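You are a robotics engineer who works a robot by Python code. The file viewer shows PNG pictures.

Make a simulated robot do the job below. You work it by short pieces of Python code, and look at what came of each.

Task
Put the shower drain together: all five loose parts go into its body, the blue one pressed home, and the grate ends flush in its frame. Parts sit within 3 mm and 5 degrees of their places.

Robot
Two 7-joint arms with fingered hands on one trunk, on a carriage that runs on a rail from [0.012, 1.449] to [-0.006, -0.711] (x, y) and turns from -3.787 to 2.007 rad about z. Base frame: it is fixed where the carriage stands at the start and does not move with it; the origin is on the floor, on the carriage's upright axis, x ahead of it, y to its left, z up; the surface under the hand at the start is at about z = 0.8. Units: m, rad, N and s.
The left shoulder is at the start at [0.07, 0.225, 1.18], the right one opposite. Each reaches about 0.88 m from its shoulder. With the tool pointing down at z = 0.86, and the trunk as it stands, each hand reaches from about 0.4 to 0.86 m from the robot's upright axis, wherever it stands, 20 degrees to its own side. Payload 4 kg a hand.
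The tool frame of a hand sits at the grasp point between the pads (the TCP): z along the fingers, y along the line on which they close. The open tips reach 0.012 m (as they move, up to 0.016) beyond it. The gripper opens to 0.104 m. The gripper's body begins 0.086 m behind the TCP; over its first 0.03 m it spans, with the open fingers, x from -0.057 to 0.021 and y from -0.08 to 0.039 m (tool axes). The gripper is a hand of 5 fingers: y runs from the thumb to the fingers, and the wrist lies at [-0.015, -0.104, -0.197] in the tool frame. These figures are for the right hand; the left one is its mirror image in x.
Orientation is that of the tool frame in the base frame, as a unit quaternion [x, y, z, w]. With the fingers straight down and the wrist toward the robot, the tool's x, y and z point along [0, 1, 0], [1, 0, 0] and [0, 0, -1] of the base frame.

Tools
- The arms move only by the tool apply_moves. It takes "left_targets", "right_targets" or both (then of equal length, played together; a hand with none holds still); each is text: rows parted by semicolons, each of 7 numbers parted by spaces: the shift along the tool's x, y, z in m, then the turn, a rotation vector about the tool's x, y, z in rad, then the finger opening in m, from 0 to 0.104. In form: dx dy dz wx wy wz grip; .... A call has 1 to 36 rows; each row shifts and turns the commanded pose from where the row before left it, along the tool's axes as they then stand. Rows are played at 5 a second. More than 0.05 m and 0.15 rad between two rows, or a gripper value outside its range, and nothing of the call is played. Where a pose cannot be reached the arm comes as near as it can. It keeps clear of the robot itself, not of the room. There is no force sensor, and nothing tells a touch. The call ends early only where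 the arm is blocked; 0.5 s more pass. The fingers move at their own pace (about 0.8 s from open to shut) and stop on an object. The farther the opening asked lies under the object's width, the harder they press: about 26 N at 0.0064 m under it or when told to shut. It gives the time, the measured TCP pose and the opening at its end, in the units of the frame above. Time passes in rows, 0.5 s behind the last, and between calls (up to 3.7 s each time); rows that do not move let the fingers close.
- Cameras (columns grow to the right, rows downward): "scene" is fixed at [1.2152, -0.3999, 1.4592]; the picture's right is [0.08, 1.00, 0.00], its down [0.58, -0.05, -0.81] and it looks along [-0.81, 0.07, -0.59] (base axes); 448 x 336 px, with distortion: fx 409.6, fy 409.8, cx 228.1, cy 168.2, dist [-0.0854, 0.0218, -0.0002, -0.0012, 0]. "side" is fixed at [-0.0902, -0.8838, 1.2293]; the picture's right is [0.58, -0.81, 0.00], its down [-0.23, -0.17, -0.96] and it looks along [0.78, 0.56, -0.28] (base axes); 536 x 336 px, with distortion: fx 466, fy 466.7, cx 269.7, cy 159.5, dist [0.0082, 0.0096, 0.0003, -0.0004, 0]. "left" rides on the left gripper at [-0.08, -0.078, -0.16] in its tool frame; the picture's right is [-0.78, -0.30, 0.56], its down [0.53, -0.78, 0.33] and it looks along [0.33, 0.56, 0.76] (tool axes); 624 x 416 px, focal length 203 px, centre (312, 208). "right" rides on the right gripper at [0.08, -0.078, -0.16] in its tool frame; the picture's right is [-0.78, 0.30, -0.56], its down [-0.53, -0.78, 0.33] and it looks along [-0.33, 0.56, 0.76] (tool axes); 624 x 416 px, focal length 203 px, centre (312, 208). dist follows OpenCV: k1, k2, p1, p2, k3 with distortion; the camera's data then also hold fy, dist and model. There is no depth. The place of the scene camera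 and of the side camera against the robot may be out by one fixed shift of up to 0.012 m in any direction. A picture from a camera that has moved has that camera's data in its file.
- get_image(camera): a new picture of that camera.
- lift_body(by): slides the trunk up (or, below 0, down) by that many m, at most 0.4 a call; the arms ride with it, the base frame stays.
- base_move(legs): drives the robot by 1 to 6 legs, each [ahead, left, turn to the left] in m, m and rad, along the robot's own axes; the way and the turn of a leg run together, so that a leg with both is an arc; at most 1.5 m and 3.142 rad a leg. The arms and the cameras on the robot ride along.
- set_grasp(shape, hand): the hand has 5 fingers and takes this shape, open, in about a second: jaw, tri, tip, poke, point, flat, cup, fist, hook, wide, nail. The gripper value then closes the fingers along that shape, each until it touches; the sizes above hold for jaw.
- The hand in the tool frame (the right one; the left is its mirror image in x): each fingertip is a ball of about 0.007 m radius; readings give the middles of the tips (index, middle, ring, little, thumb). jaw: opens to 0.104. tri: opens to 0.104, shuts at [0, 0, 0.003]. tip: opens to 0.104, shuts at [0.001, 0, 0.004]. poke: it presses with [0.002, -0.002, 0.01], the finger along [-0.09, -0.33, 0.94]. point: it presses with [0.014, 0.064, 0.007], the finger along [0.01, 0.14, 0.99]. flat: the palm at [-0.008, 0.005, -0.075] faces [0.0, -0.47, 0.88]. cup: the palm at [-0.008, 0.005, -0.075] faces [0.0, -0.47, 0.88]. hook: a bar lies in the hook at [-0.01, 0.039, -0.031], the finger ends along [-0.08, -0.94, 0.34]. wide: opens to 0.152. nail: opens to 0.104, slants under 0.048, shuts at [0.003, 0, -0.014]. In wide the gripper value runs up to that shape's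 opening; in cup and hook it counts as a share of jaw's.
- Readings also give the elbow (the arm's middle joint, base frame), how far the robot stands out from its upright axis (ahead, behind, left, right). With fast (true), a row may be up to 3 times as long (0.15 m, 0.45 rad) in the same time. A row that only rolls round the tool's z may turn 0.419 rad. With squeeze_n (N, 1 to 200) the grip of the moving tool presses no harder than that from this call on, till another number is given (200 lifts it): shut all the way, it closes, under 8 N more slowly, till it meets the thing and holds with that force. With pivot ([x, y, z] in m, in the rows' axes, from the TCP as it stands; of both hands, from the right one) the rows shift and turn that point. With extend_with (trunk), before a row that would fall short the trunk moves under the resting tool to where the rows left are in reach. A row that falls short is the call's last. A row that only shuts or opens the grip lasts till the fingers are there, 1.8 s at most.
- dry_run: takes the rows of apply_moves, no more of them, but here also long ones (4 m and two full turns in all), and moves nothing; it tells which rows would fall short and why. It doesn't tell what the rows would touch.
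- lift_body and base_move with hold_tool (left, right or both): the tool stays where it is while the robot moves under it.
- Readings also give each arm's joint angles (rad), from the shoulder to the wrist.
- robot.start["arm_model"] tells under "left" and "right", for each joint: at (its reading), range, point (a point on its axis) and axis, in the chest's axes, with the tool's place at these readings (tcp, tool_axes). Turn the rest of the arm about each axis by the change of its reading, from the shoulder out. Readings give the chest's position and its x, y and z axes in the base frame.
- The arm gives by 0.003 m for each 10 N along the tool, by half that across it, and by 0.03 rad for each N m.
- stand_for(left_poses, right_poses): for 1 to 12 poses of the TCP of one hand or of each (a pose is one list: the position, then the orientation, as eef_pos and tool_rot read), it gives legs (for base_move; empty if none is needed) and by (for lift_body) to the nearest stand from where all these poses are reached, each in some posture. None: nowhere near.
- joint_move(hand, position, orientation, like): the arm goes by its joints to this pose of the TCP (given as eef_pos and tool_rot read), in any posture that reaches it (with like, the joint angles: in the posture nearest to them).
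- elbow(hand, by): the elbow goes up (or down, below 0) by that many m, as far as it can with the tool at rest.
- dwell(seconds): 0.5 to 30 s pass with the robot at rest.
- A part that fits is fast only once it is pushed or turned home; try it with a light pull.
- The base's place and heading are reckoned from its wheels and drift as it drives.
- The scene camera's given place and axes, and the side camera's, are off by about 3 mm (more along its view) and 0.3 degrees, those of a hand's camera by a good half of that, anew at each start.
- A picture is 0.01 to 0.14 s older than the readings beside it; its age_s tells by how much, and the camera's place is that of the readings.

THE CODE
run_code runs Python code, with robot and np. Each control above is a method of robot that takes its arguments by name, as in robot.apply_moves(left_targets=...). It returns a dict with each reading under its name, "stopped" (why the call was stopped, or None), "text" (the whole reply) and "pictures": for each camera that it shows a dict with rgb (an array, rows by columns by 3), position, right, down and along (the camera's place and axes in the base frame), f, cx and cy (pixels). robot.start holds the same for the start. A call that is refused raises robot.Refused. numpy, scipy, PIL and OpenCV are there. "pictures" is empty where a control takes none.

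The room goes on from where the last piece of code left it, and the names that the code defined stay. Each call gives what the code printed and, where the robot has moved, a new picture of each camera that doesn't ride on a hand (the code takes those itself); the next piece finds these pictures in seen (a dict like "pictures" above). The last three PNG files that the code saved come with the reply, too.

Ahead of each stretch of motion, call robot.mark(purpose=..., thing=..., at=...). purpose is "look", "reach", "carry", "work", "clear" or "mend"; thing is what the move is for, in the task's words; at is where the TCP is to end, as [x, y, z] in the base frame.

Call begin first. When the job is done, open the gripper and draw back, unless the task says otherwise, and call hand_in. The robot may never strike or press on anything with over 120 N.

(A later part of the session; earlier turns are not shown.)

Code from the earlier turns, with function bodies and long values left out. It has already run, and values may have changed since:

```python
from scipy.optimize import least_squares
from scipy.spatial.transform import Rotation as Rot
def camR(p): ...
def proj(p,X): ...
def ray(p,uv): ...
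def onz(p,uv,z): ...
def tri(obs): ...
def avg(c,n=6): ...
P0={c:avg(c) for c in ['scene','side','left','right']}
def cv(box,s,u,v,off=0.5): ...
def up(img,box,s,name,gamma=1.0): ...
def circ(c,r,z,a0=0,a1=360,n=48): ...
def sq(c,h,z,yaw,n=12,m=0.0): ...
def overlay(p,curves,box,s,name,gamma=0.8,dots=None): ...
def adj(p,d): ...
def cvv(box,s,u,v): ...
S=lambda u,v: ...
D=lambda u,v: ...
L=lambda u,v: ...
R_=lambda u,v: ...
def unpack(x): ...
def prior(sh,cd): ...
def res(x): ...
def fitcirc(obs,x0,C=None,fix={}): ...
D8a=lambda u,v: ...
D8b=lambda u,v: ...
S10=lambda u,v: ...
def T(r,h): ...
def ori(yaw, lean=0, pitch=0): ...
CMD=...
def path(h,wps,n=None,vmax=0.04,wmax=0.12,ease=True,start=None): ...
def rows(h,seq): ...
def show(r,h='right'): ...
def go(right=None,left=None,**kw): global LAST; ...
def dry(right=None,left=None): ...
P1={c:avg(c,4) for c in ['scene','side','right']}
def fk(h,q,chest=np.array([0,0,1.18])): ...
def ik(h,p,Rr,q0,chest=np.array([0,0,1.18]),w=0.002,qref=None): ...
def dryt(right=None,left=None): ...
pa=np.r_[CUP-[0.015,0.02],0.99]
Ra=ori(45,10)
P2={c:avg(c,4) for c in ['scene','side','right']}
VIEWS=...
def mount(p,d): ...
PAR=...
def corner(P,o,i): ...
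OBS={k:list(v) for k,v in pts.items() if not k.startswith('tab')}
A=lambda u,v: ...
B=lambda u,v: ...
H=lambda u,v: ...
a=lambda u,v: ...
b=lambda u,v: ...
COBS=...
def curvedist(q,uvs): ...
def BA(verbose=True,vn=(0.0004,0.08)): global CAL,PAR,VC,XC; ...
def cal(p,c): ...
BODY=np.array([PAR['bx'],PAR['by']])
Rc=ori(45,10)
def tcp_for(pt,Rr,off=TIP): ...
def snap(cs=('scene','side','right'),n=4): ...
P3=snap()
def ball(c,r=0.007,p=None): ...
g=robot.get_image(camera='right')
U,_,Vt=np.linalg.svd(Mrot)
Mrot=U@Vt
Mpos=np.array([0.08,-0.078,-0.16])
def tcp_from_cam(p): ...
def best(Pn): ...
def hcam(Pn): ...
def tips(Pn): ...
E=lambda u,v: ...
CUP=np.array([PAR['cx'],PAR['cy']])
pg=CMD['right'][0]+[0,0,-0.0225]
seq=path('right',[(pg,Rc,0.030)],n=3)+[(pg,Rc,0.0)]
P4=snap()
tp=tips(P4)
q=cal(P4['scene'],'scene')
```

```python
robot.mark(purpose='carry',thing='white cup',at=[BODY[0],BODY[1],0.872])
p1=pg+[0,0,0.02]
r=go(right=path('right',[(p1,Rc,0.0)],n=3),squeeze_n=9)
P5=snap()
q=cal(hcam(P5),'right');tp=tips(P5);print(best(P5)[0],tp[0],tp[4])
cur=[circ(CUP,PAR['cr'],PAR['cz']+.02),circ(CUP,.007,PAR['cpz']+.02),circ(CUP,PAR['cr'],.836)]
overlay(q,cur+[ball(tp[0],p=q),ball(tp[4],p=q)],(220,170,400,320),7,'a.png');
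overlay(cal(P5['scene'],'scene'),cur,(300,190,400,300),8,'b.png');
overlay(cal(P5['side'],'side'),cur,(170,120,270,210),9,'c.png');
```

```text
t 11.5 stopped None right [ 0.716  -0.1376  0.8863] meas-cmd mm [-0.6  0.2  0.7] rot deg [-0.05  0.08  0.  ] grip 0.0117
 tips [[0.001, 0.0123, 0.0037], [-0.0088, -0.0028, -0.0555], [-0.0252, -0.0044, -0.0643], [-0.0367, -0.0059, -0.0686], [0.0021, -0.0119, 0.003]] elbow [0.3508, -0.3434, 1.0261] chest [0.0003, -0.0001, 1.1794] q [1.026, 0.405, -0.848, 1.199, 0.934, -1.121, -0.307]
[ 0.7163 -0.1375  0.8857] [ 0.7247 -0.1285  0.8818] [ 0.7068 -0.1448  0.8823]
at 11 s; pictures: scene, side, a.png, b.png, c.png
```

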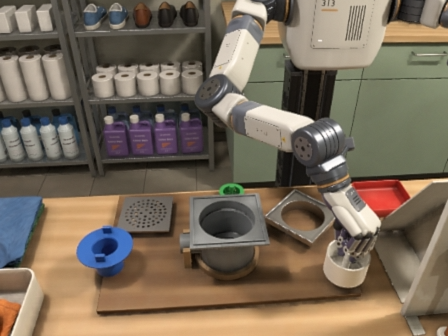

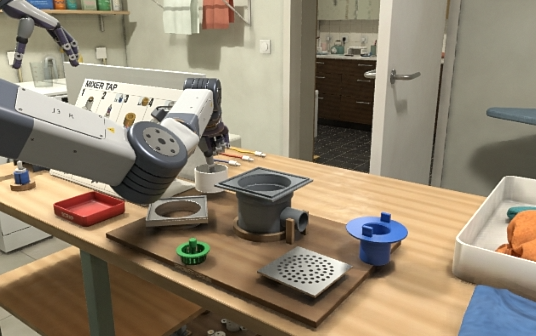

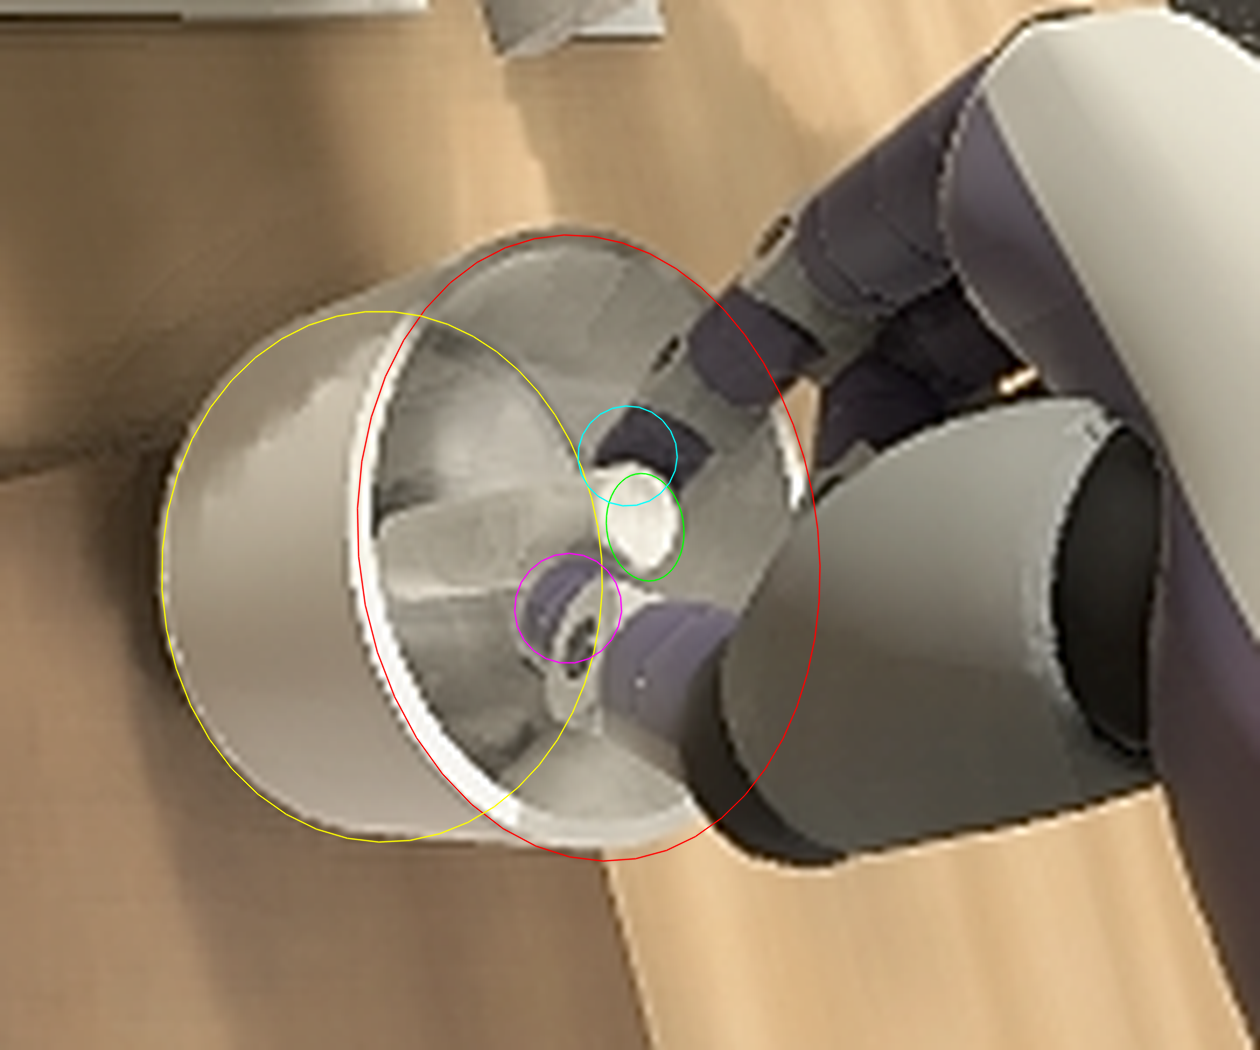

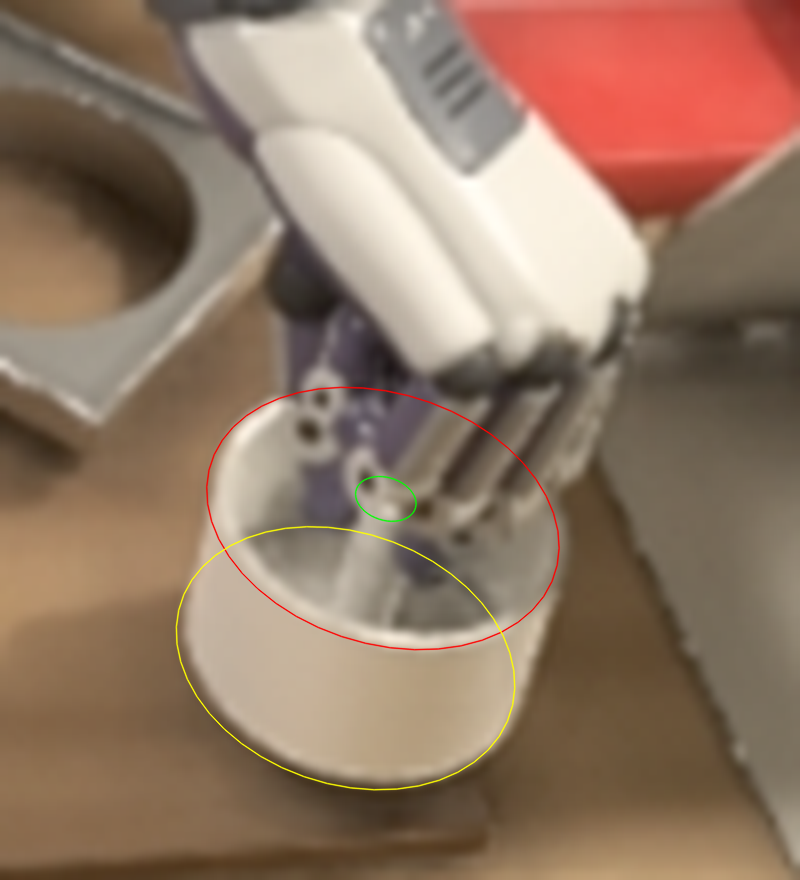

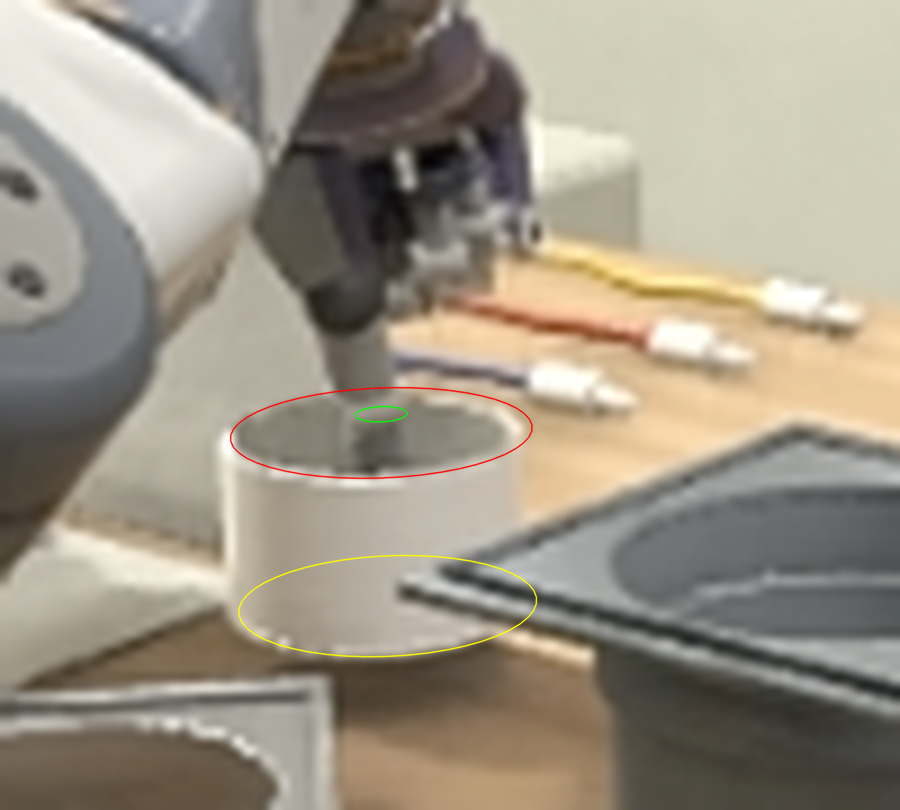

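```python
BODY=np.array([PAR['bx'],PAR['by']])
Rb=ori(30,10)
offc=Rc.inv().apply(np.r_[CUP+[-0.001,0.0013],PAR['cpz']+.02]-p1)   # post top in the tool frame
print(offc)
ph=tcp_for(np.r_[BODY,0.985],Rb,offc)
seq=path('right',[(p1+[-0.004,-0.012,0.07],ori(44,10),0),(np.r_[0.68,-0.22,0.998],ori(39,10),0),(np.r_[BODY+[0.004,0.012],0.995],ori(31,10),0),(ph,Rb,0)],vmax=0.03)
print(len(seq));dry(right=seq)
r=go(right=seq)
P6=snap()
q=cal(hcam(P6),'right');print(best(P6)[0])
cur=[circ(BODY,PAR['cr'],0.98),circ(BODY,.007,.985),circ(BODY,PAR['cr'],.93),circ(BODY,PAR['br'],PAR['bz']),sq(BODY,PAR['bh'],PAR['bz'],PAR['byaw'])]
overlay(q,cur,(150,160,400,360),5,'a.png');
overlay(cal(P6['scene'],'scene'),cur,(170,130,290,270),7,'b.png');
overlay(cal(P6['side'],'side'),cur,(200,100,330,220),8,'c.png');
```

```text
[ 0.0015  0.     -0.0058]
14
every row is in reach
right fingertips at the last pose, as now bent (base frame): [[0.644, -0.354, 0.975], [0.631, -0.361, 1.036], [0.637, -0.374, 1.046], [0.641, -0.384, 1.053], [0.623, -0.365, 0.976]]
t 14.8 stopped None right [ 0.634  -0.3593  0.9809] meas-cmd mm [0.  0.6 1.3] rot deg [ 0.13 -0.14  0.04] grip 0.0104
 tips [[0.0009, 0.0131, 0.004], [-0.0082, -0.0035, -0.0548], [-0.0254, -0.0056, -0.0634], [-0.0373, -0.0061, -0.0677], [0.0002, -0.012, 0.0034]] elbow [0.2464, -0.4895, 1.0648] chest [0.0005, 0.0003, 1.1828] q [0.918, 0.929, -0.613, 1.576, 1.115, -1.288, -0.201]
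[ 0.6343 -0.3593  0.9804]
at 15 s; pictures: scene, side, a.png, b.png, c.png
```

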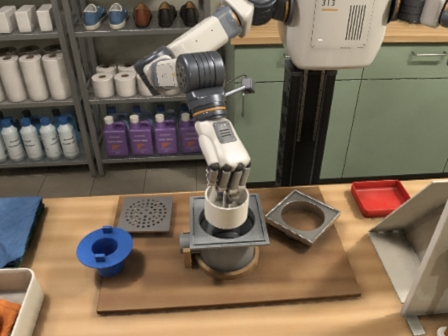

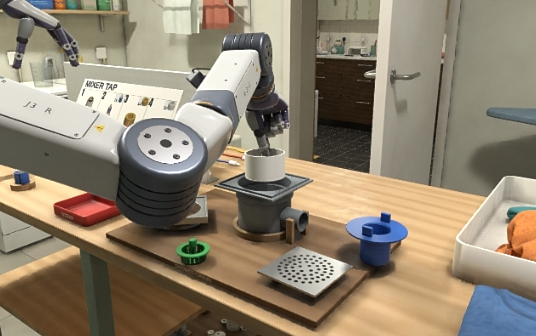

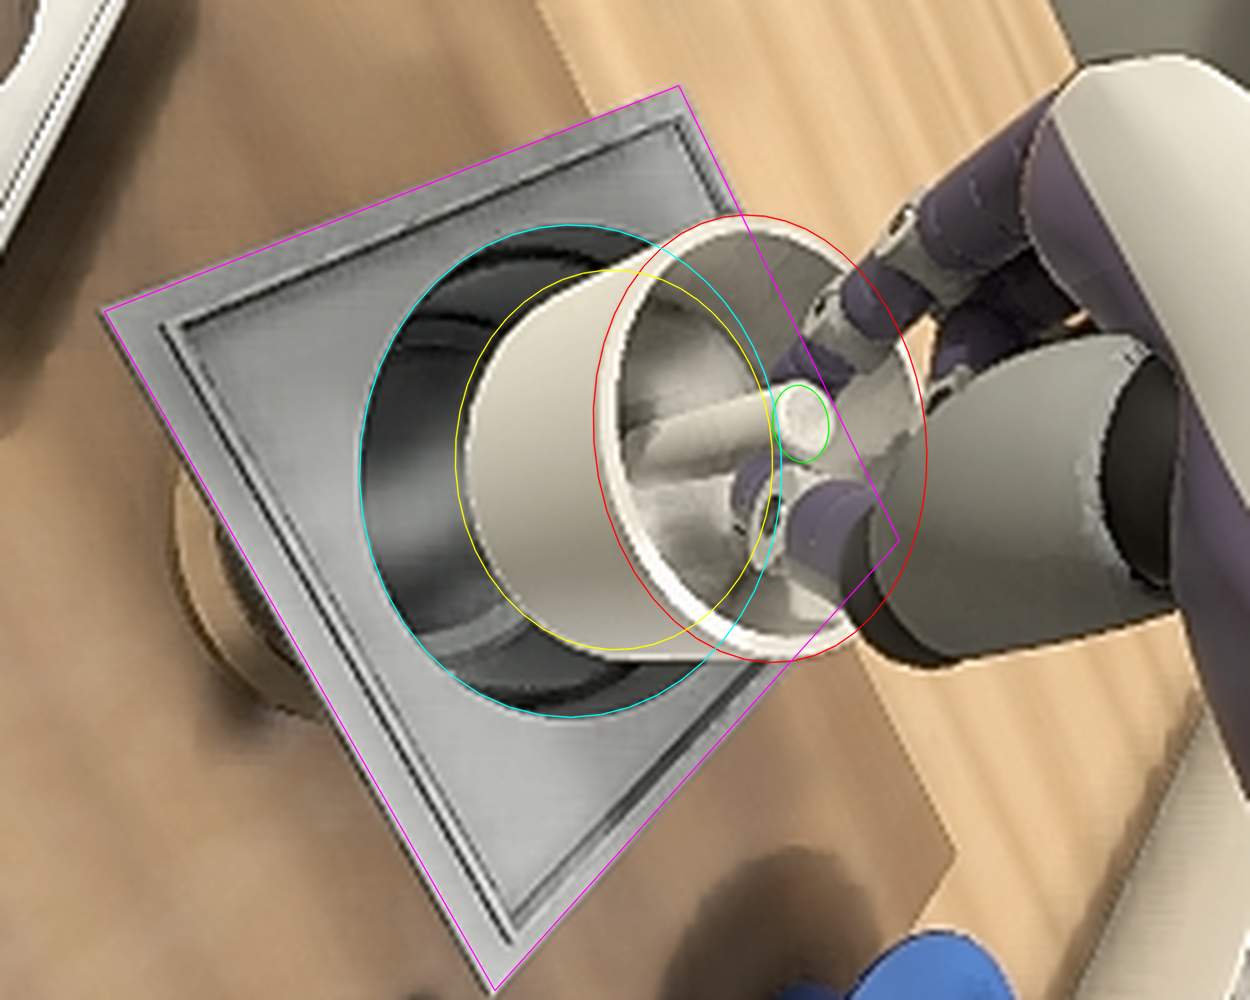

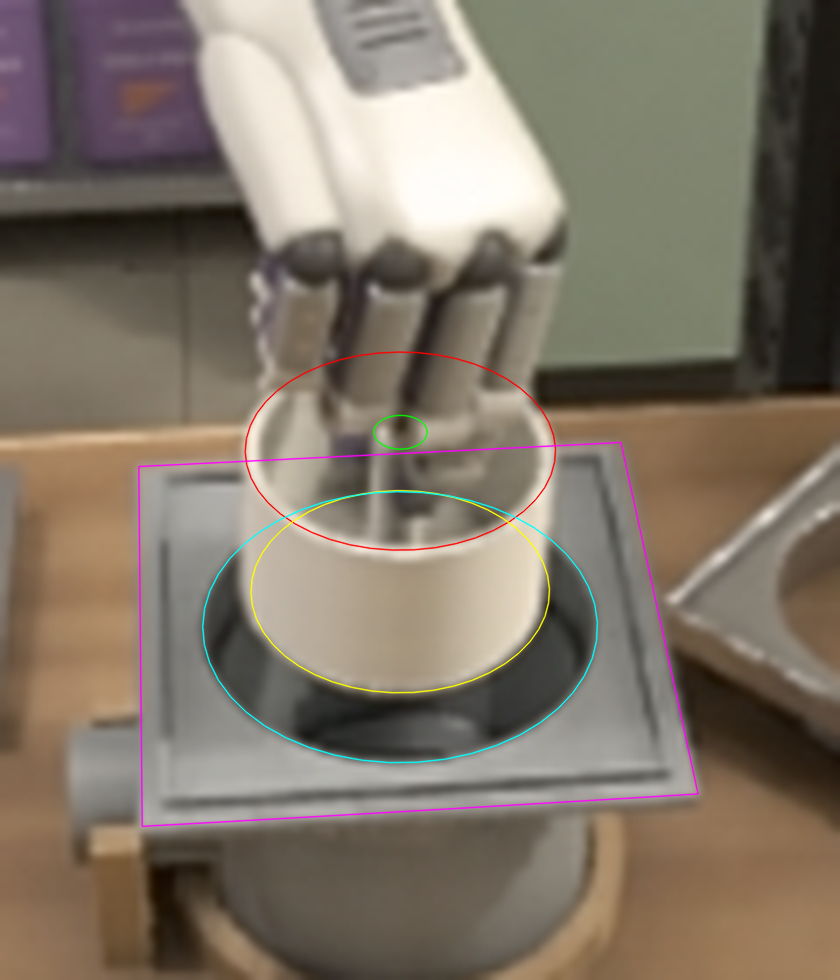

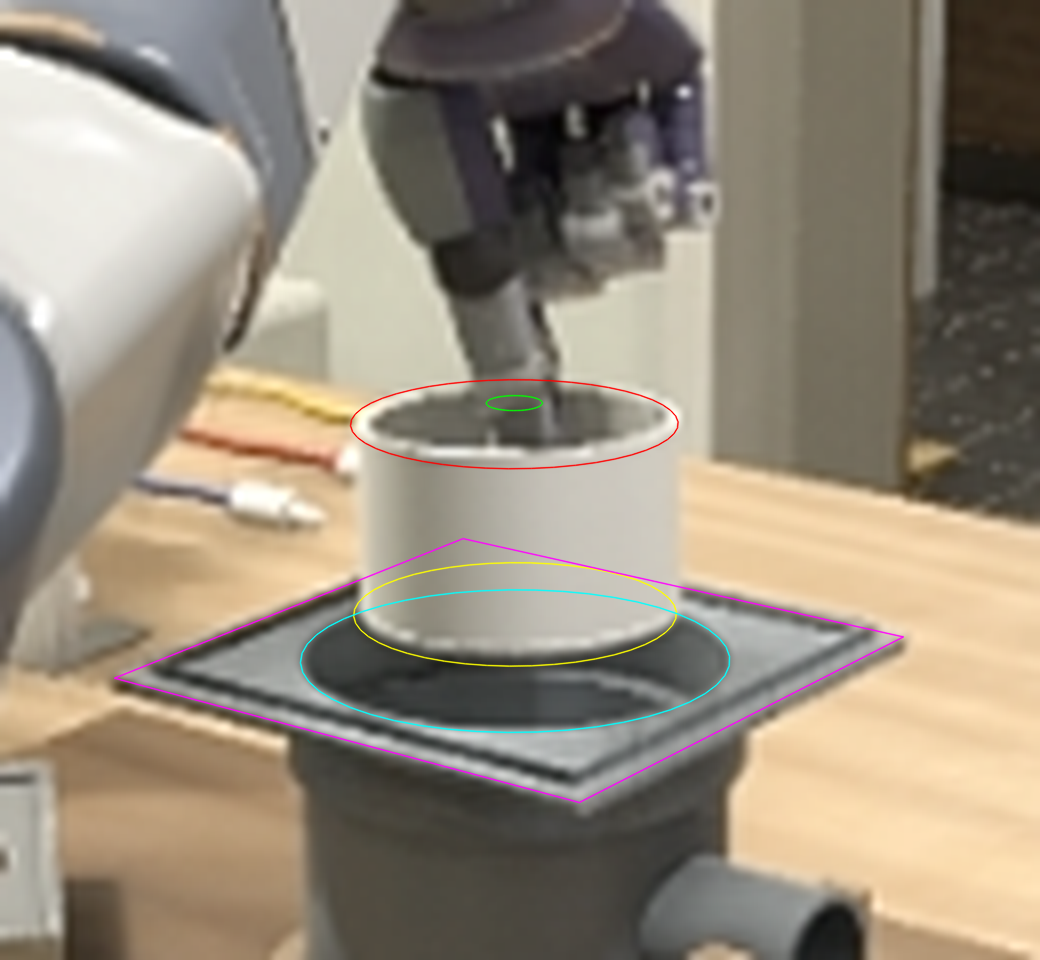

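```python
VIEWS['r6']=('right',hcam(P6))
F=lambda u,v:('r6',cvv((150,160),5,u,v))
OBS['body far-left'].append(F(680,86));OBS['body near-left'].append(F(102,312));OBS['body near-right'].append(F(494,992))
COBS['bore']+=[F(361,470),F(570,224),F(570,718),F(410,640),F(420,300),F(690,675)]
BA(vn=(0.0005,0.06));BODY=np.array([PAR['bx'],PAR['by']])
CC={'h':VC['r6'],'s':cal(P6['scene'],'scene'),'d':cal(P6['side'],'side')}
h=lambda u,v:('h',cvv((150,160),5,u,v));s_=lambda u,v:('s',cvv((170,130),7,u,v));d_=lambda u,v:('d',cvv((200,100),8,u,v))
def fitround(CC,rings,ptsobs,x0):
    # rings: (radius,height,obs); pose: origin xyz, tilt about x and y
    def tf(x,Q):return Rot.from_rotvec([x[3],x[4],0]).apply(Q)+x[:3]
    def f(x):
        o=[]
        for rad,hh,ob in rings:
            cc=tf(x,circ((0,0),rad,hh,n=361))
            for v in sorted(set(v for v,_ in ob)):o.append(curvedist(proj(CC[v],cc),np.array([uv for w,uv in ob if w==v])))
        for Q,ob in ptsobs:
            for v,uv in ob:o.append(proj(CC[v],tf(x,np.array([Q])))[0]-uv)
        return np.concatenate(o)
    s=least_squares(f,np.r_[x0,0,0],x_scale=[.001]*3+[.02]*2,loss='soft_l1',f_scale=.5)
    print('origin',s.x[:3],'tilt deg',np.degrees(s.x[3:]),'rms',np.sqrt(np.mean(s.fun**2)).round(2));return s.x,(lambda Q:tf(s.x,np.array(Q)))
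xc,tfc=fitround(CC,[(.041,.05,[h(599,420),h(748,214),h(770,659),h(650,570),h(919,400),h(830,245),s_(244,455),s_(556,450),s_(400,553),d_(352,420),d_(680,420),d_(515,458),d_(440,385)]),
 (.041,0,[h(466,470),h(600,657),h(520,612),h(478,400),s_(395,693),s_(242,600),s_(290,665),s_(500,660),d_(520,652),d_(365,615),d_(675,612),d_(430,643),d_(610,643)])],[((0,0,.055),[h(803,420)])],np.r_[BODY,.93])
print('post top',tfc([0,0,.055]),'BODY',BODY)
cur=[tfc(circ((0,0),.041,.05)),tfc(circ((0,0),.041,0)),circ(BODY,.0505,.8955),circ(BODY,.042,.823),circ(BODY,.048,.831)]
overlay(CC['h'],cur,(200,190,350,320),8,'a.png',0.6);
overlay(VC['left'],cur[2:],(480,130,624,230),9,'b.png',0.5);
up(P0['left']['rgb'],(480,130,624,230),9,'c.png',0.5);
```

```text
rms 0.845099956744786 shift [ 0.0005 -0.0068  0.0031]
scene [-0.3094 -0.658   0.5087] [-0.0578  0.1208 -0.068 ]
side [ 1.035  -0.3603  0.3216] [-0.0418 -0.0936 -0.0142]
left [-0.047  -0.6432 -0.5677] [-0.0053 -0.0068  0.0828]
right [-0.8221 -0.7394  0.5968] [-0.0271  0.0036  0.0127]
left [-0.0062 -0.078  -0.0701] [-0.001  -0.0013  0.0139]
right [ 0.0418  0.0373 -0.0195] [-0.0173 -0.0019  0.0189]
r2 [-0.257  -0.0817 -0.0345] [ 0.0104  0.0024 -0.0113]
r3 [ 0.106  -0.003   0.0036] [ 0.0003  0.0027 -0.    ]
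r6 [-0.0101 -0.0398  0.1265] [ 0.0009 -0.0025 -0.0045]
{'bx': 0.6326, 'by': -0.3577, 'bz': 0.918, 'bh': 0.0718, 'byaw': -0.0052, 'br': 0.0546, 'fx': 0.5562, 'fy': -0.1819, 'fz': 0.8463, 'fh': 0.0619, 'fyaw': 0.7772, 'fr': 0.0493, 'fz2': 0.8434, 'gx': 0.5119, 'gy': -0.5326, 'gz': 0.8347, 'gh': 0.0577, 'gyaw': -0.0588, 'cx': 0.7157, 'cy': -0.1373, 'cz': 0.8662, 'cr': 0.0409, 'cpz': 0.8711, 'ux': 0.6466, 'uy': -0.5974, 'uz': 0.8749, 'ur': 0.0545, 'ur2': 0.025, 'nx': 0.451, 'ny': -0.3311, 'nz': 0.8362, 'nr': 0.03, 'nr2': 0.0204, 'npz': 0.8554}
origin [ 0.6329 -0.3606  0.9313] tilt deg [-3.3314  1.1124] rms 0.63
post top [ 0.634  -0.3574  0.9862] BODY [ 0.6326 -0.3577]
at 15 s; pictures: a.png, b.png, c.png
```

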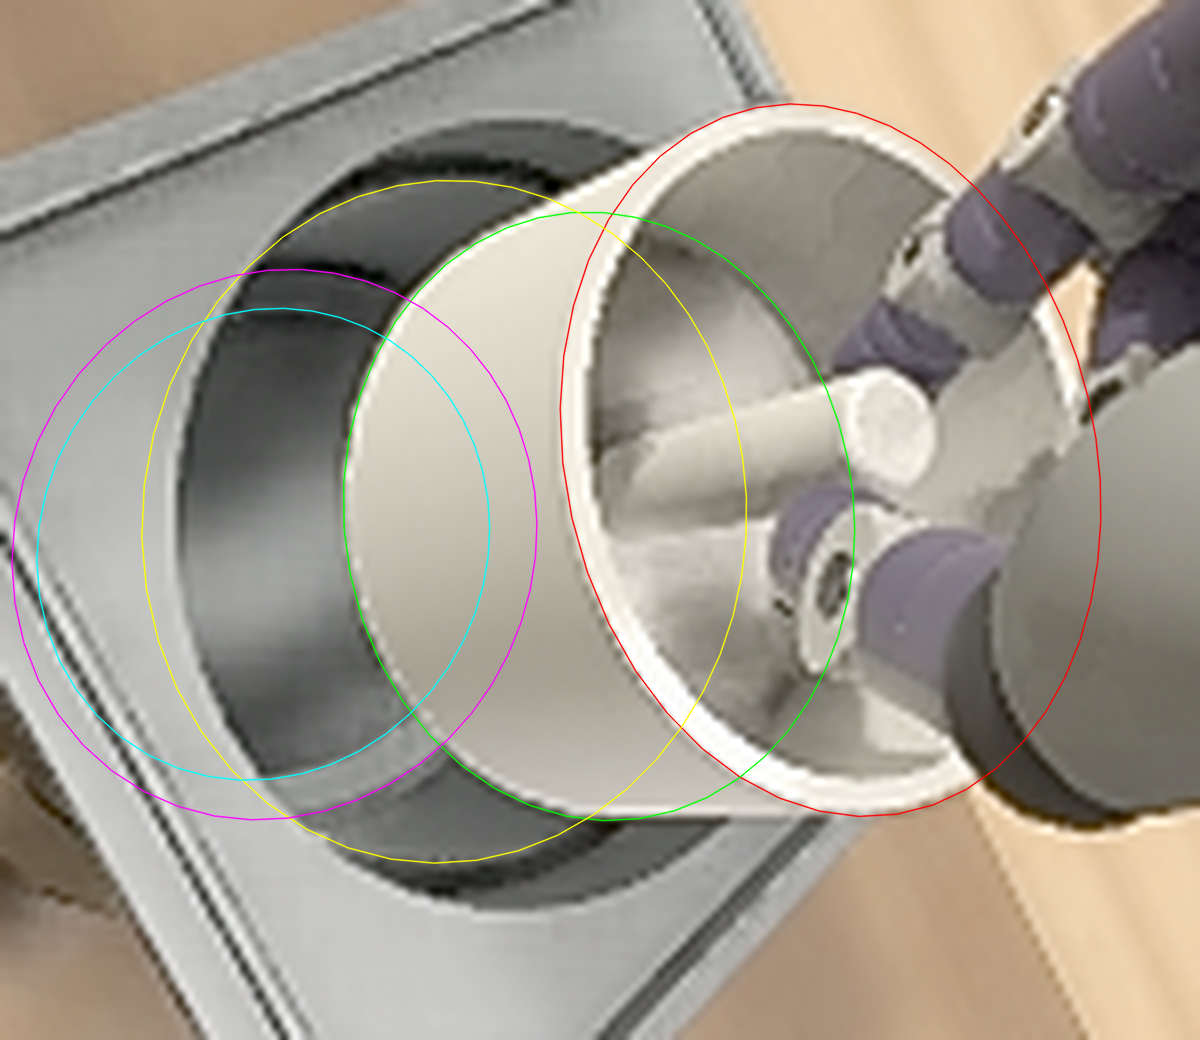

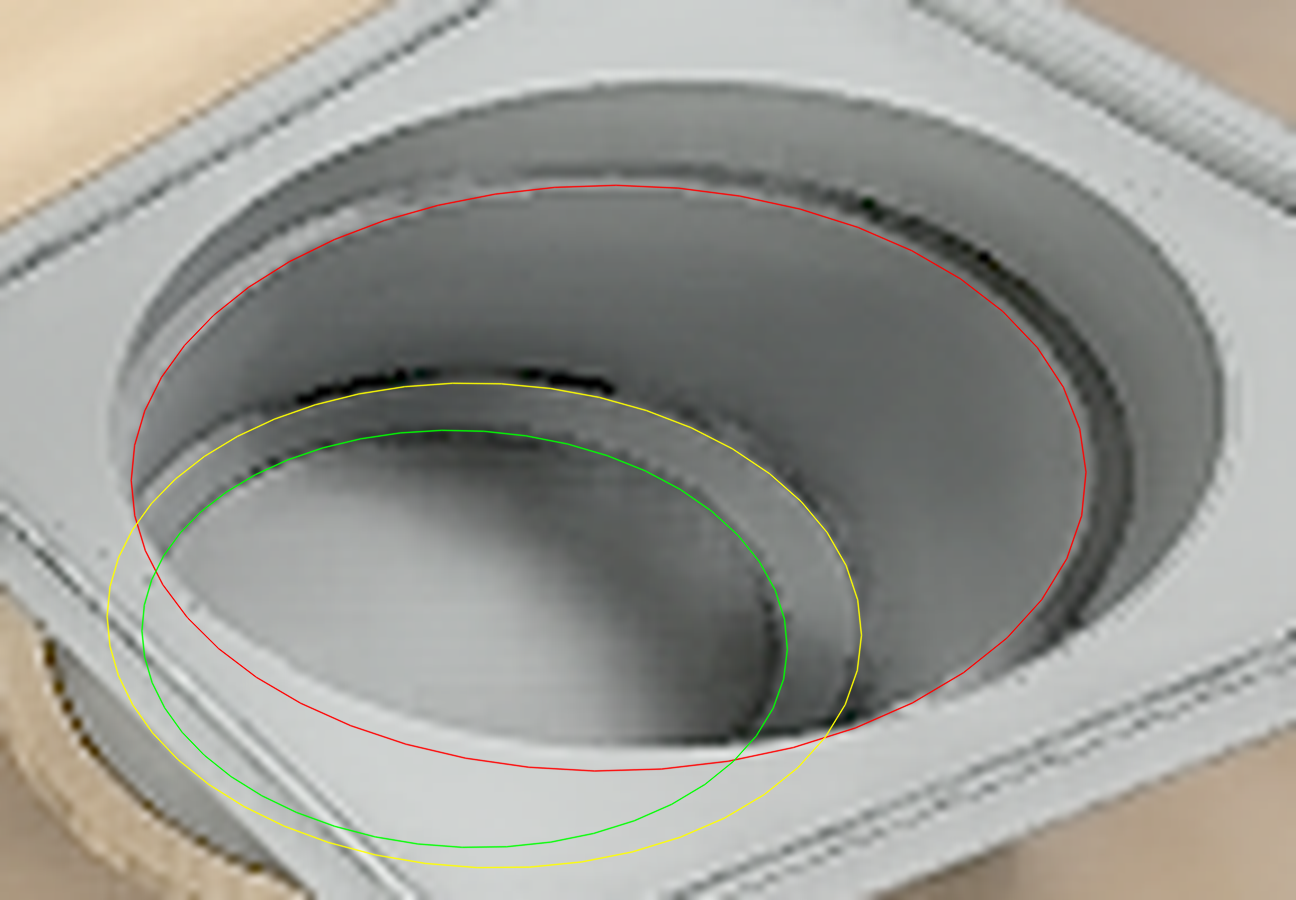

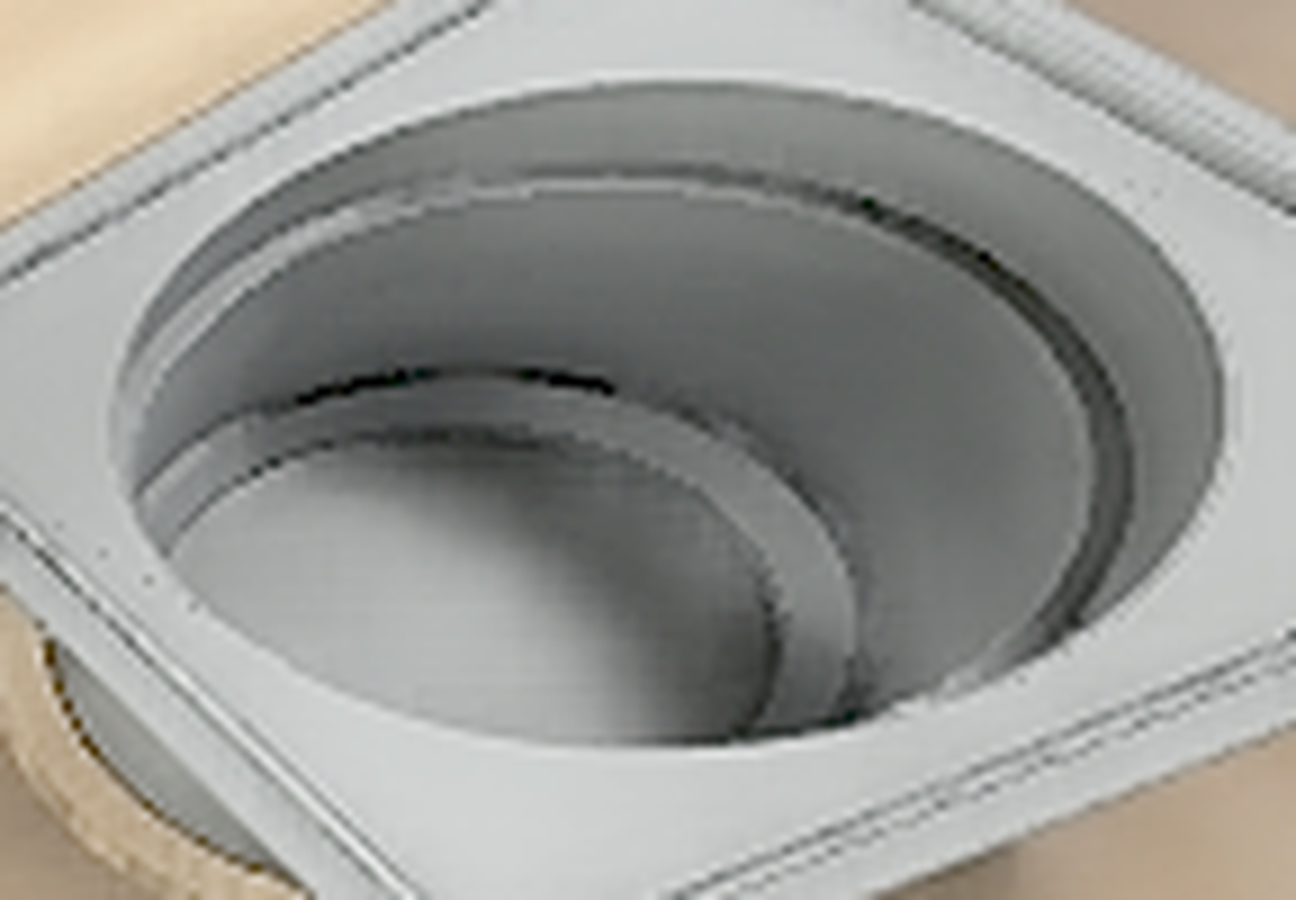

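```python
def place(origin_now,rotvec_fix,origin_new,cmd=None):
    # hand pose that turns the held part by rotvec_fix and brings its origin to origin_new
    p,Rr=(cmd or CMD['right'])[:2];Q=Rot.from_rotvec(rotvec_fix)
    return np.array(origin_new)+Q.apply(p-origin_now),Q*Rr
fix=-np.r_[xc[3:],0]*0.85
w1=place(xc[:3],fix,np.r_[BODY,0.905]);w2=place(xc[:3],fix,np.r_[BODY,0.835]);w3=place(xc[:3],fix,np.r_[BODY,0.8215])
seq=path('right',[(*w1,0),(*w2,0)],vmax=0.02)
seq+=path('right',[(*w3,0)],n=3,start=seq[-1])
print(len(seq),w3[0])
robot.mark(purpose='carry',thing='white cup',at=w3[0].tolist())
r=go(right=seq)
P7=snap()
q=cal(hcam(P7),'right');print(best(P7)[0])
cur=[circ(BODY,PAR['cr'],0.8715),circ(BODY,.007,.8765),circ(BODY,PAR['br'],PAR['bz']),sq(BODY,PAR['bh'],PAR['bz'],PAR['byaw'])]
overlay(q,cur,(220,150,420,330),6,'a.png',0.6);
overlay(cal(P7['scene'],'scene'),cur,(170,150,290,270),8,'b.png');
```

```text
10 [ 0.6329 -0.3593  0.8697]
t 17.2 stopped None right [ 0.6327 -0.3591  0.8716] meas-cmd mm [-0.2  0.2  1.9] rot deg [-0.04 -0.34 -0.12] grip 0.011
 tips [[0.0014, 0.0115, 0.0038], [-0.0082, -0.0035, -0.0548], [-0.0254, -0.0056, -0.0634], [-0.0373, -0.0061, -0.0677], [0.0015, -0.0118, 0.0033]] elbow [0.2206, -0.4888, 1.0292] chest [-0.0004, -0.001, 1.1818] q [0.705, 0.92, -0.63, 1.517, 1.096, -1.011, -0.248]
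[ 0.6329 -0.3592  0.871 ]
at 17 s; pictures: scene, side, a.png, b.png
```

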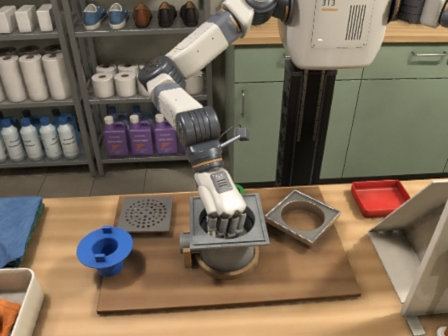

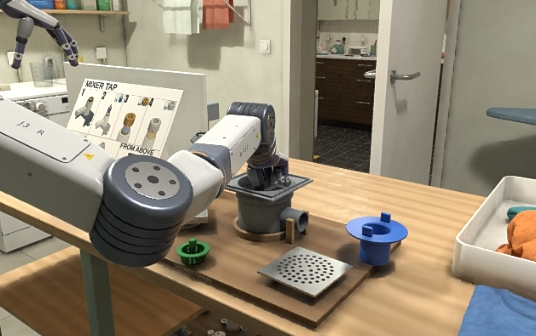

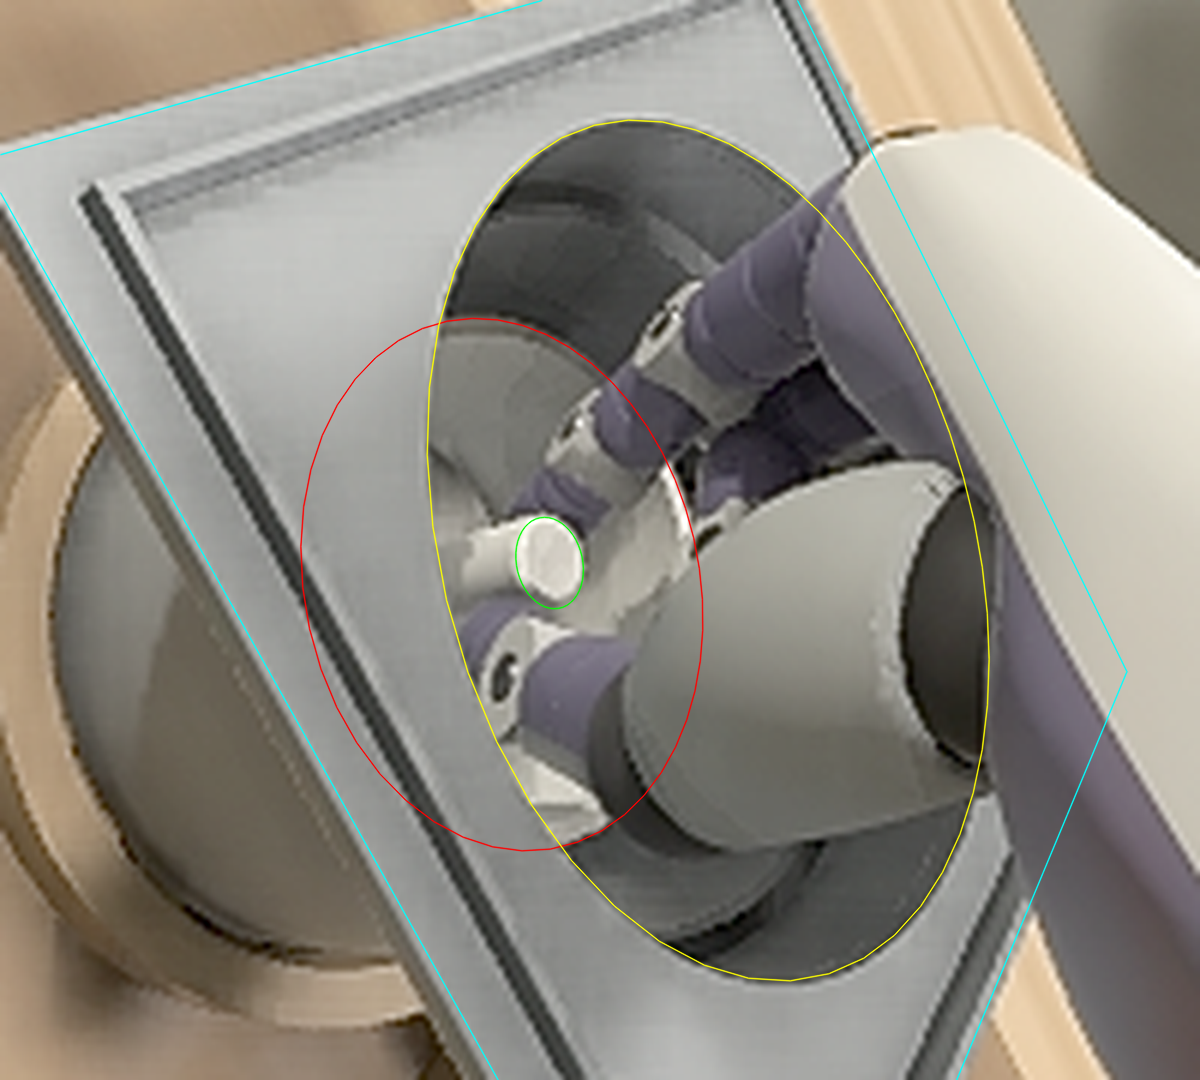

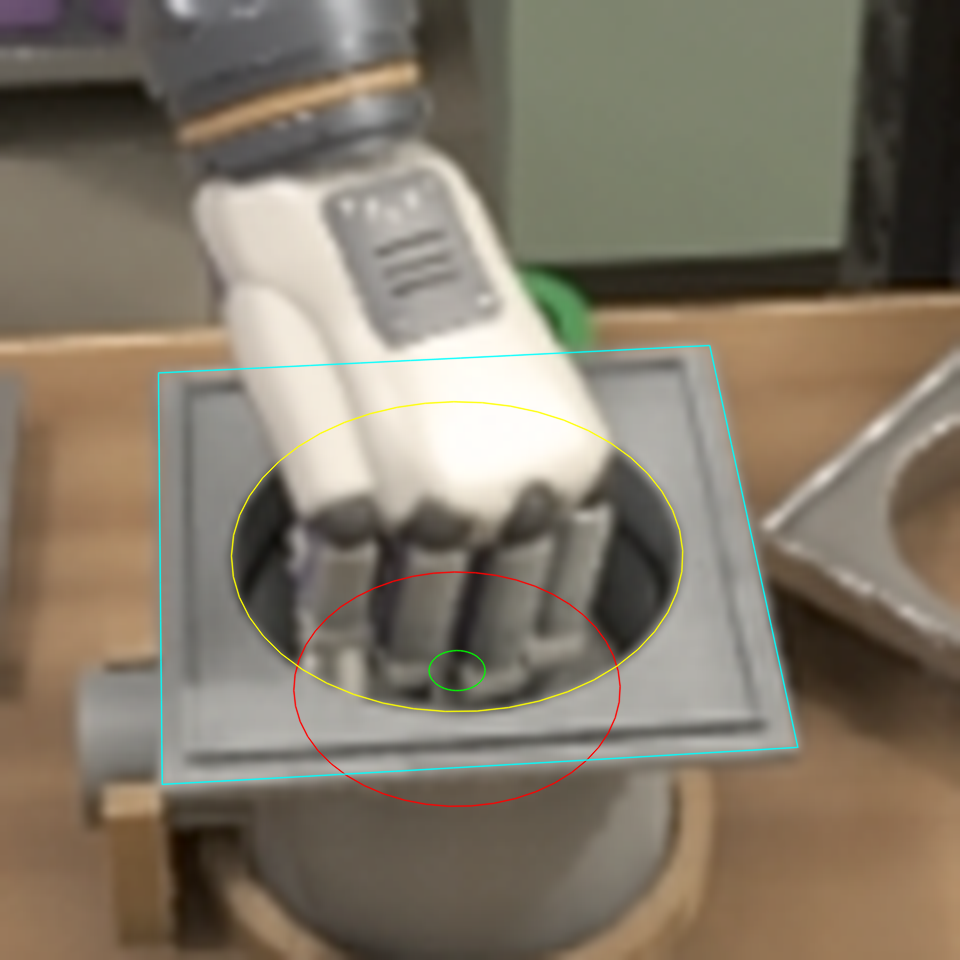

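```python
BLUE=np.array([PAR['ux'],PAR['uy']])
p,Rr,_=CMD['right']
Ru=ori(-2,0)
robot.mark(purpose='clear',thing='white cup',at=(p+[0,0,0.08]).tolist())
seq=[(p,Rr,0.028)]
seq+=path('right',[(p+[0,0,0.075],Rr,0.028)],start=seq[-1],vmax=0.025)
r=go(right=seq)
P8=snap()
pu=tcp_for(np.r_[BLUE,0.912],Ru)
robot.mark(purpose='reach',thing='blue insert',at=tcp_for(np.r_[BLUE,0.884],Ru).tolist())
seq=path('right',[(p+[0.002,-0.05,0.095],ori(24,6),0.05),(np.r_[BLUE+[-0.002,0.04],0.955],ori(3,1),0.098),(pu,Ru,0.098)],vmax=0.035)
dry(right=seq)
q=cal(hcam(P8),'right')
cur=[circ(BODY,PAR['cr'],0.8715),circ(BODY,.007,.8765),circ(BODY,PAR['br'],PAR['bz']),sq(BODY,PAR['bh'],PAR['bz'],PAR['byaw'])]
overlay(q,cur,(200,170,360,320),7,'a.png',0.6);
```

```text
t 19.5 stopped None right [ 0.6317 -0.359   0.9433] meas-cmd mm [-1.2  0.3 -1.4] rot deg [-0.03 -0.08  0.02] grip 0.0296
 tips [[-0.0001, 0.0209, 0.0035], [-0.0087, -0.0044, -0.0474], [-0.0256, -0.0072, -0.0565], [-0.0372, -0.008, -0.0617], [0.0002, -0.0224, 0.0033]] elbow [0.2329, -0.493, 1.0492] chest [0.0001, -0.0012, 1.1817] q [0.819, 0.946, -0.602, 1.574, 1.134, -1.166, -0.209]
every row is in reach
right fingertips at the last pose, as now bent (base frame): [[0.668, -0.599, 0.91], [0.642, -0.607, 0.962], [0.639, -0.623, 0.97], [0.637, -0.635, 0.976], [0.625, -0.597, 0.911]]
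at 19 s; pictures: scene, side, a.png
```

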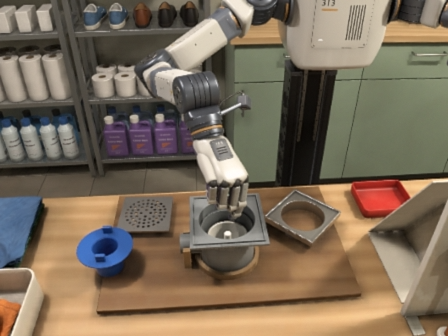

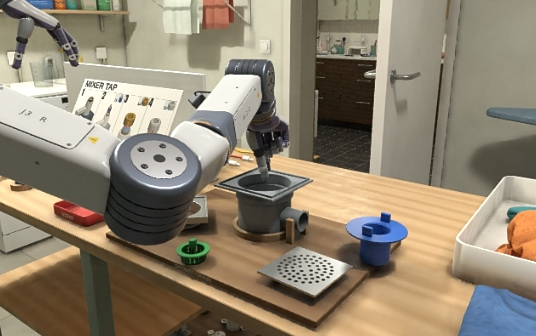

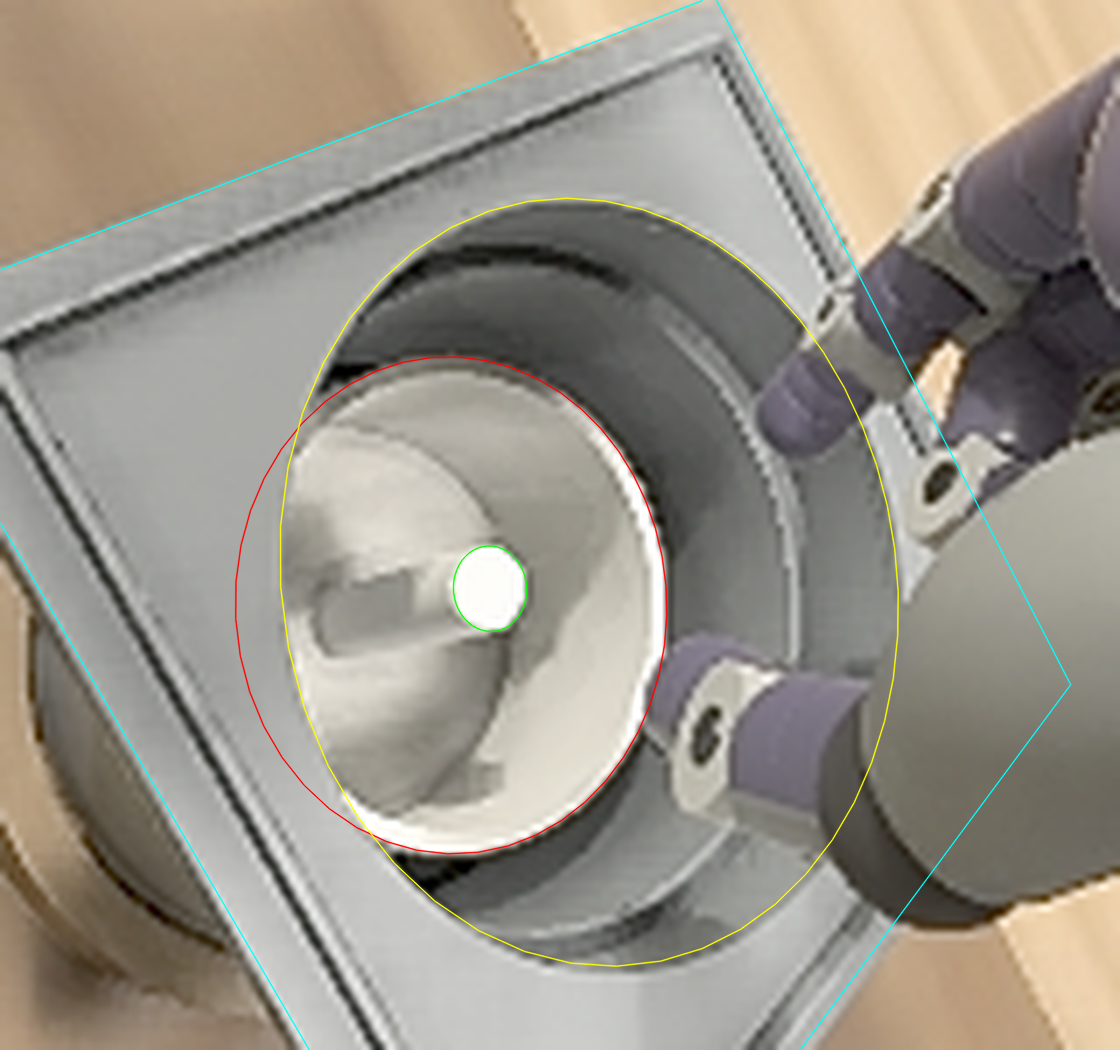

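```python
r=go(right=seq)
P9=snap()
q=cal(hcam(P9),'right');tp=tips(P9);print(best(P9)[0],tp[0],tp[4])
cur=[circ(BLUE,PAR['ur'],PAR['uz']),circ(BLUE,PAR['ur2'],PAR['uz']),ball(tp[0],p=q),ball(tp[4],p=q)]
overlay(q,cur,(220,170,380,340),7,'a.png',0.7);
overlay(cal(P9['scene'],'scene'),cur,(60,170,160,290),8,'b.png');
overlay(cal(P9['side'],'side'),cur,(320,160,430,275),9,'c.png');
```

```text
t 22.0 stopped None right [ 0.6462 -0.5988  0.9156] meas-cmd mm [-0.3 -0.4  0.6] rot deg [0.16 0.16 0.22] grip 0.0937
 tips [[0.0006, 0.0561, 0.0031], [-0.009, -0.0038, -0.0469], [-0.0256, -0.0072, -0.0565], [-0.0372, -0.008, -0.0617], [-0.0001, -0.0571, 0.0021]] elbow [0.243, -0.4977, 1.075] chest [0.0001, -0.0014, 1.1817] q [0.934, 0.958, -0.494, 0.89, 1.148, -1.11, -0.309]
[ 0.6463 -0.5993  0.9153] [ 0.7024 -0.6005  0.9121] [ 0.5893 -0.5976  0.9133]
at 22 s; pictures: scene, side, a.png, b.png, c.png
```

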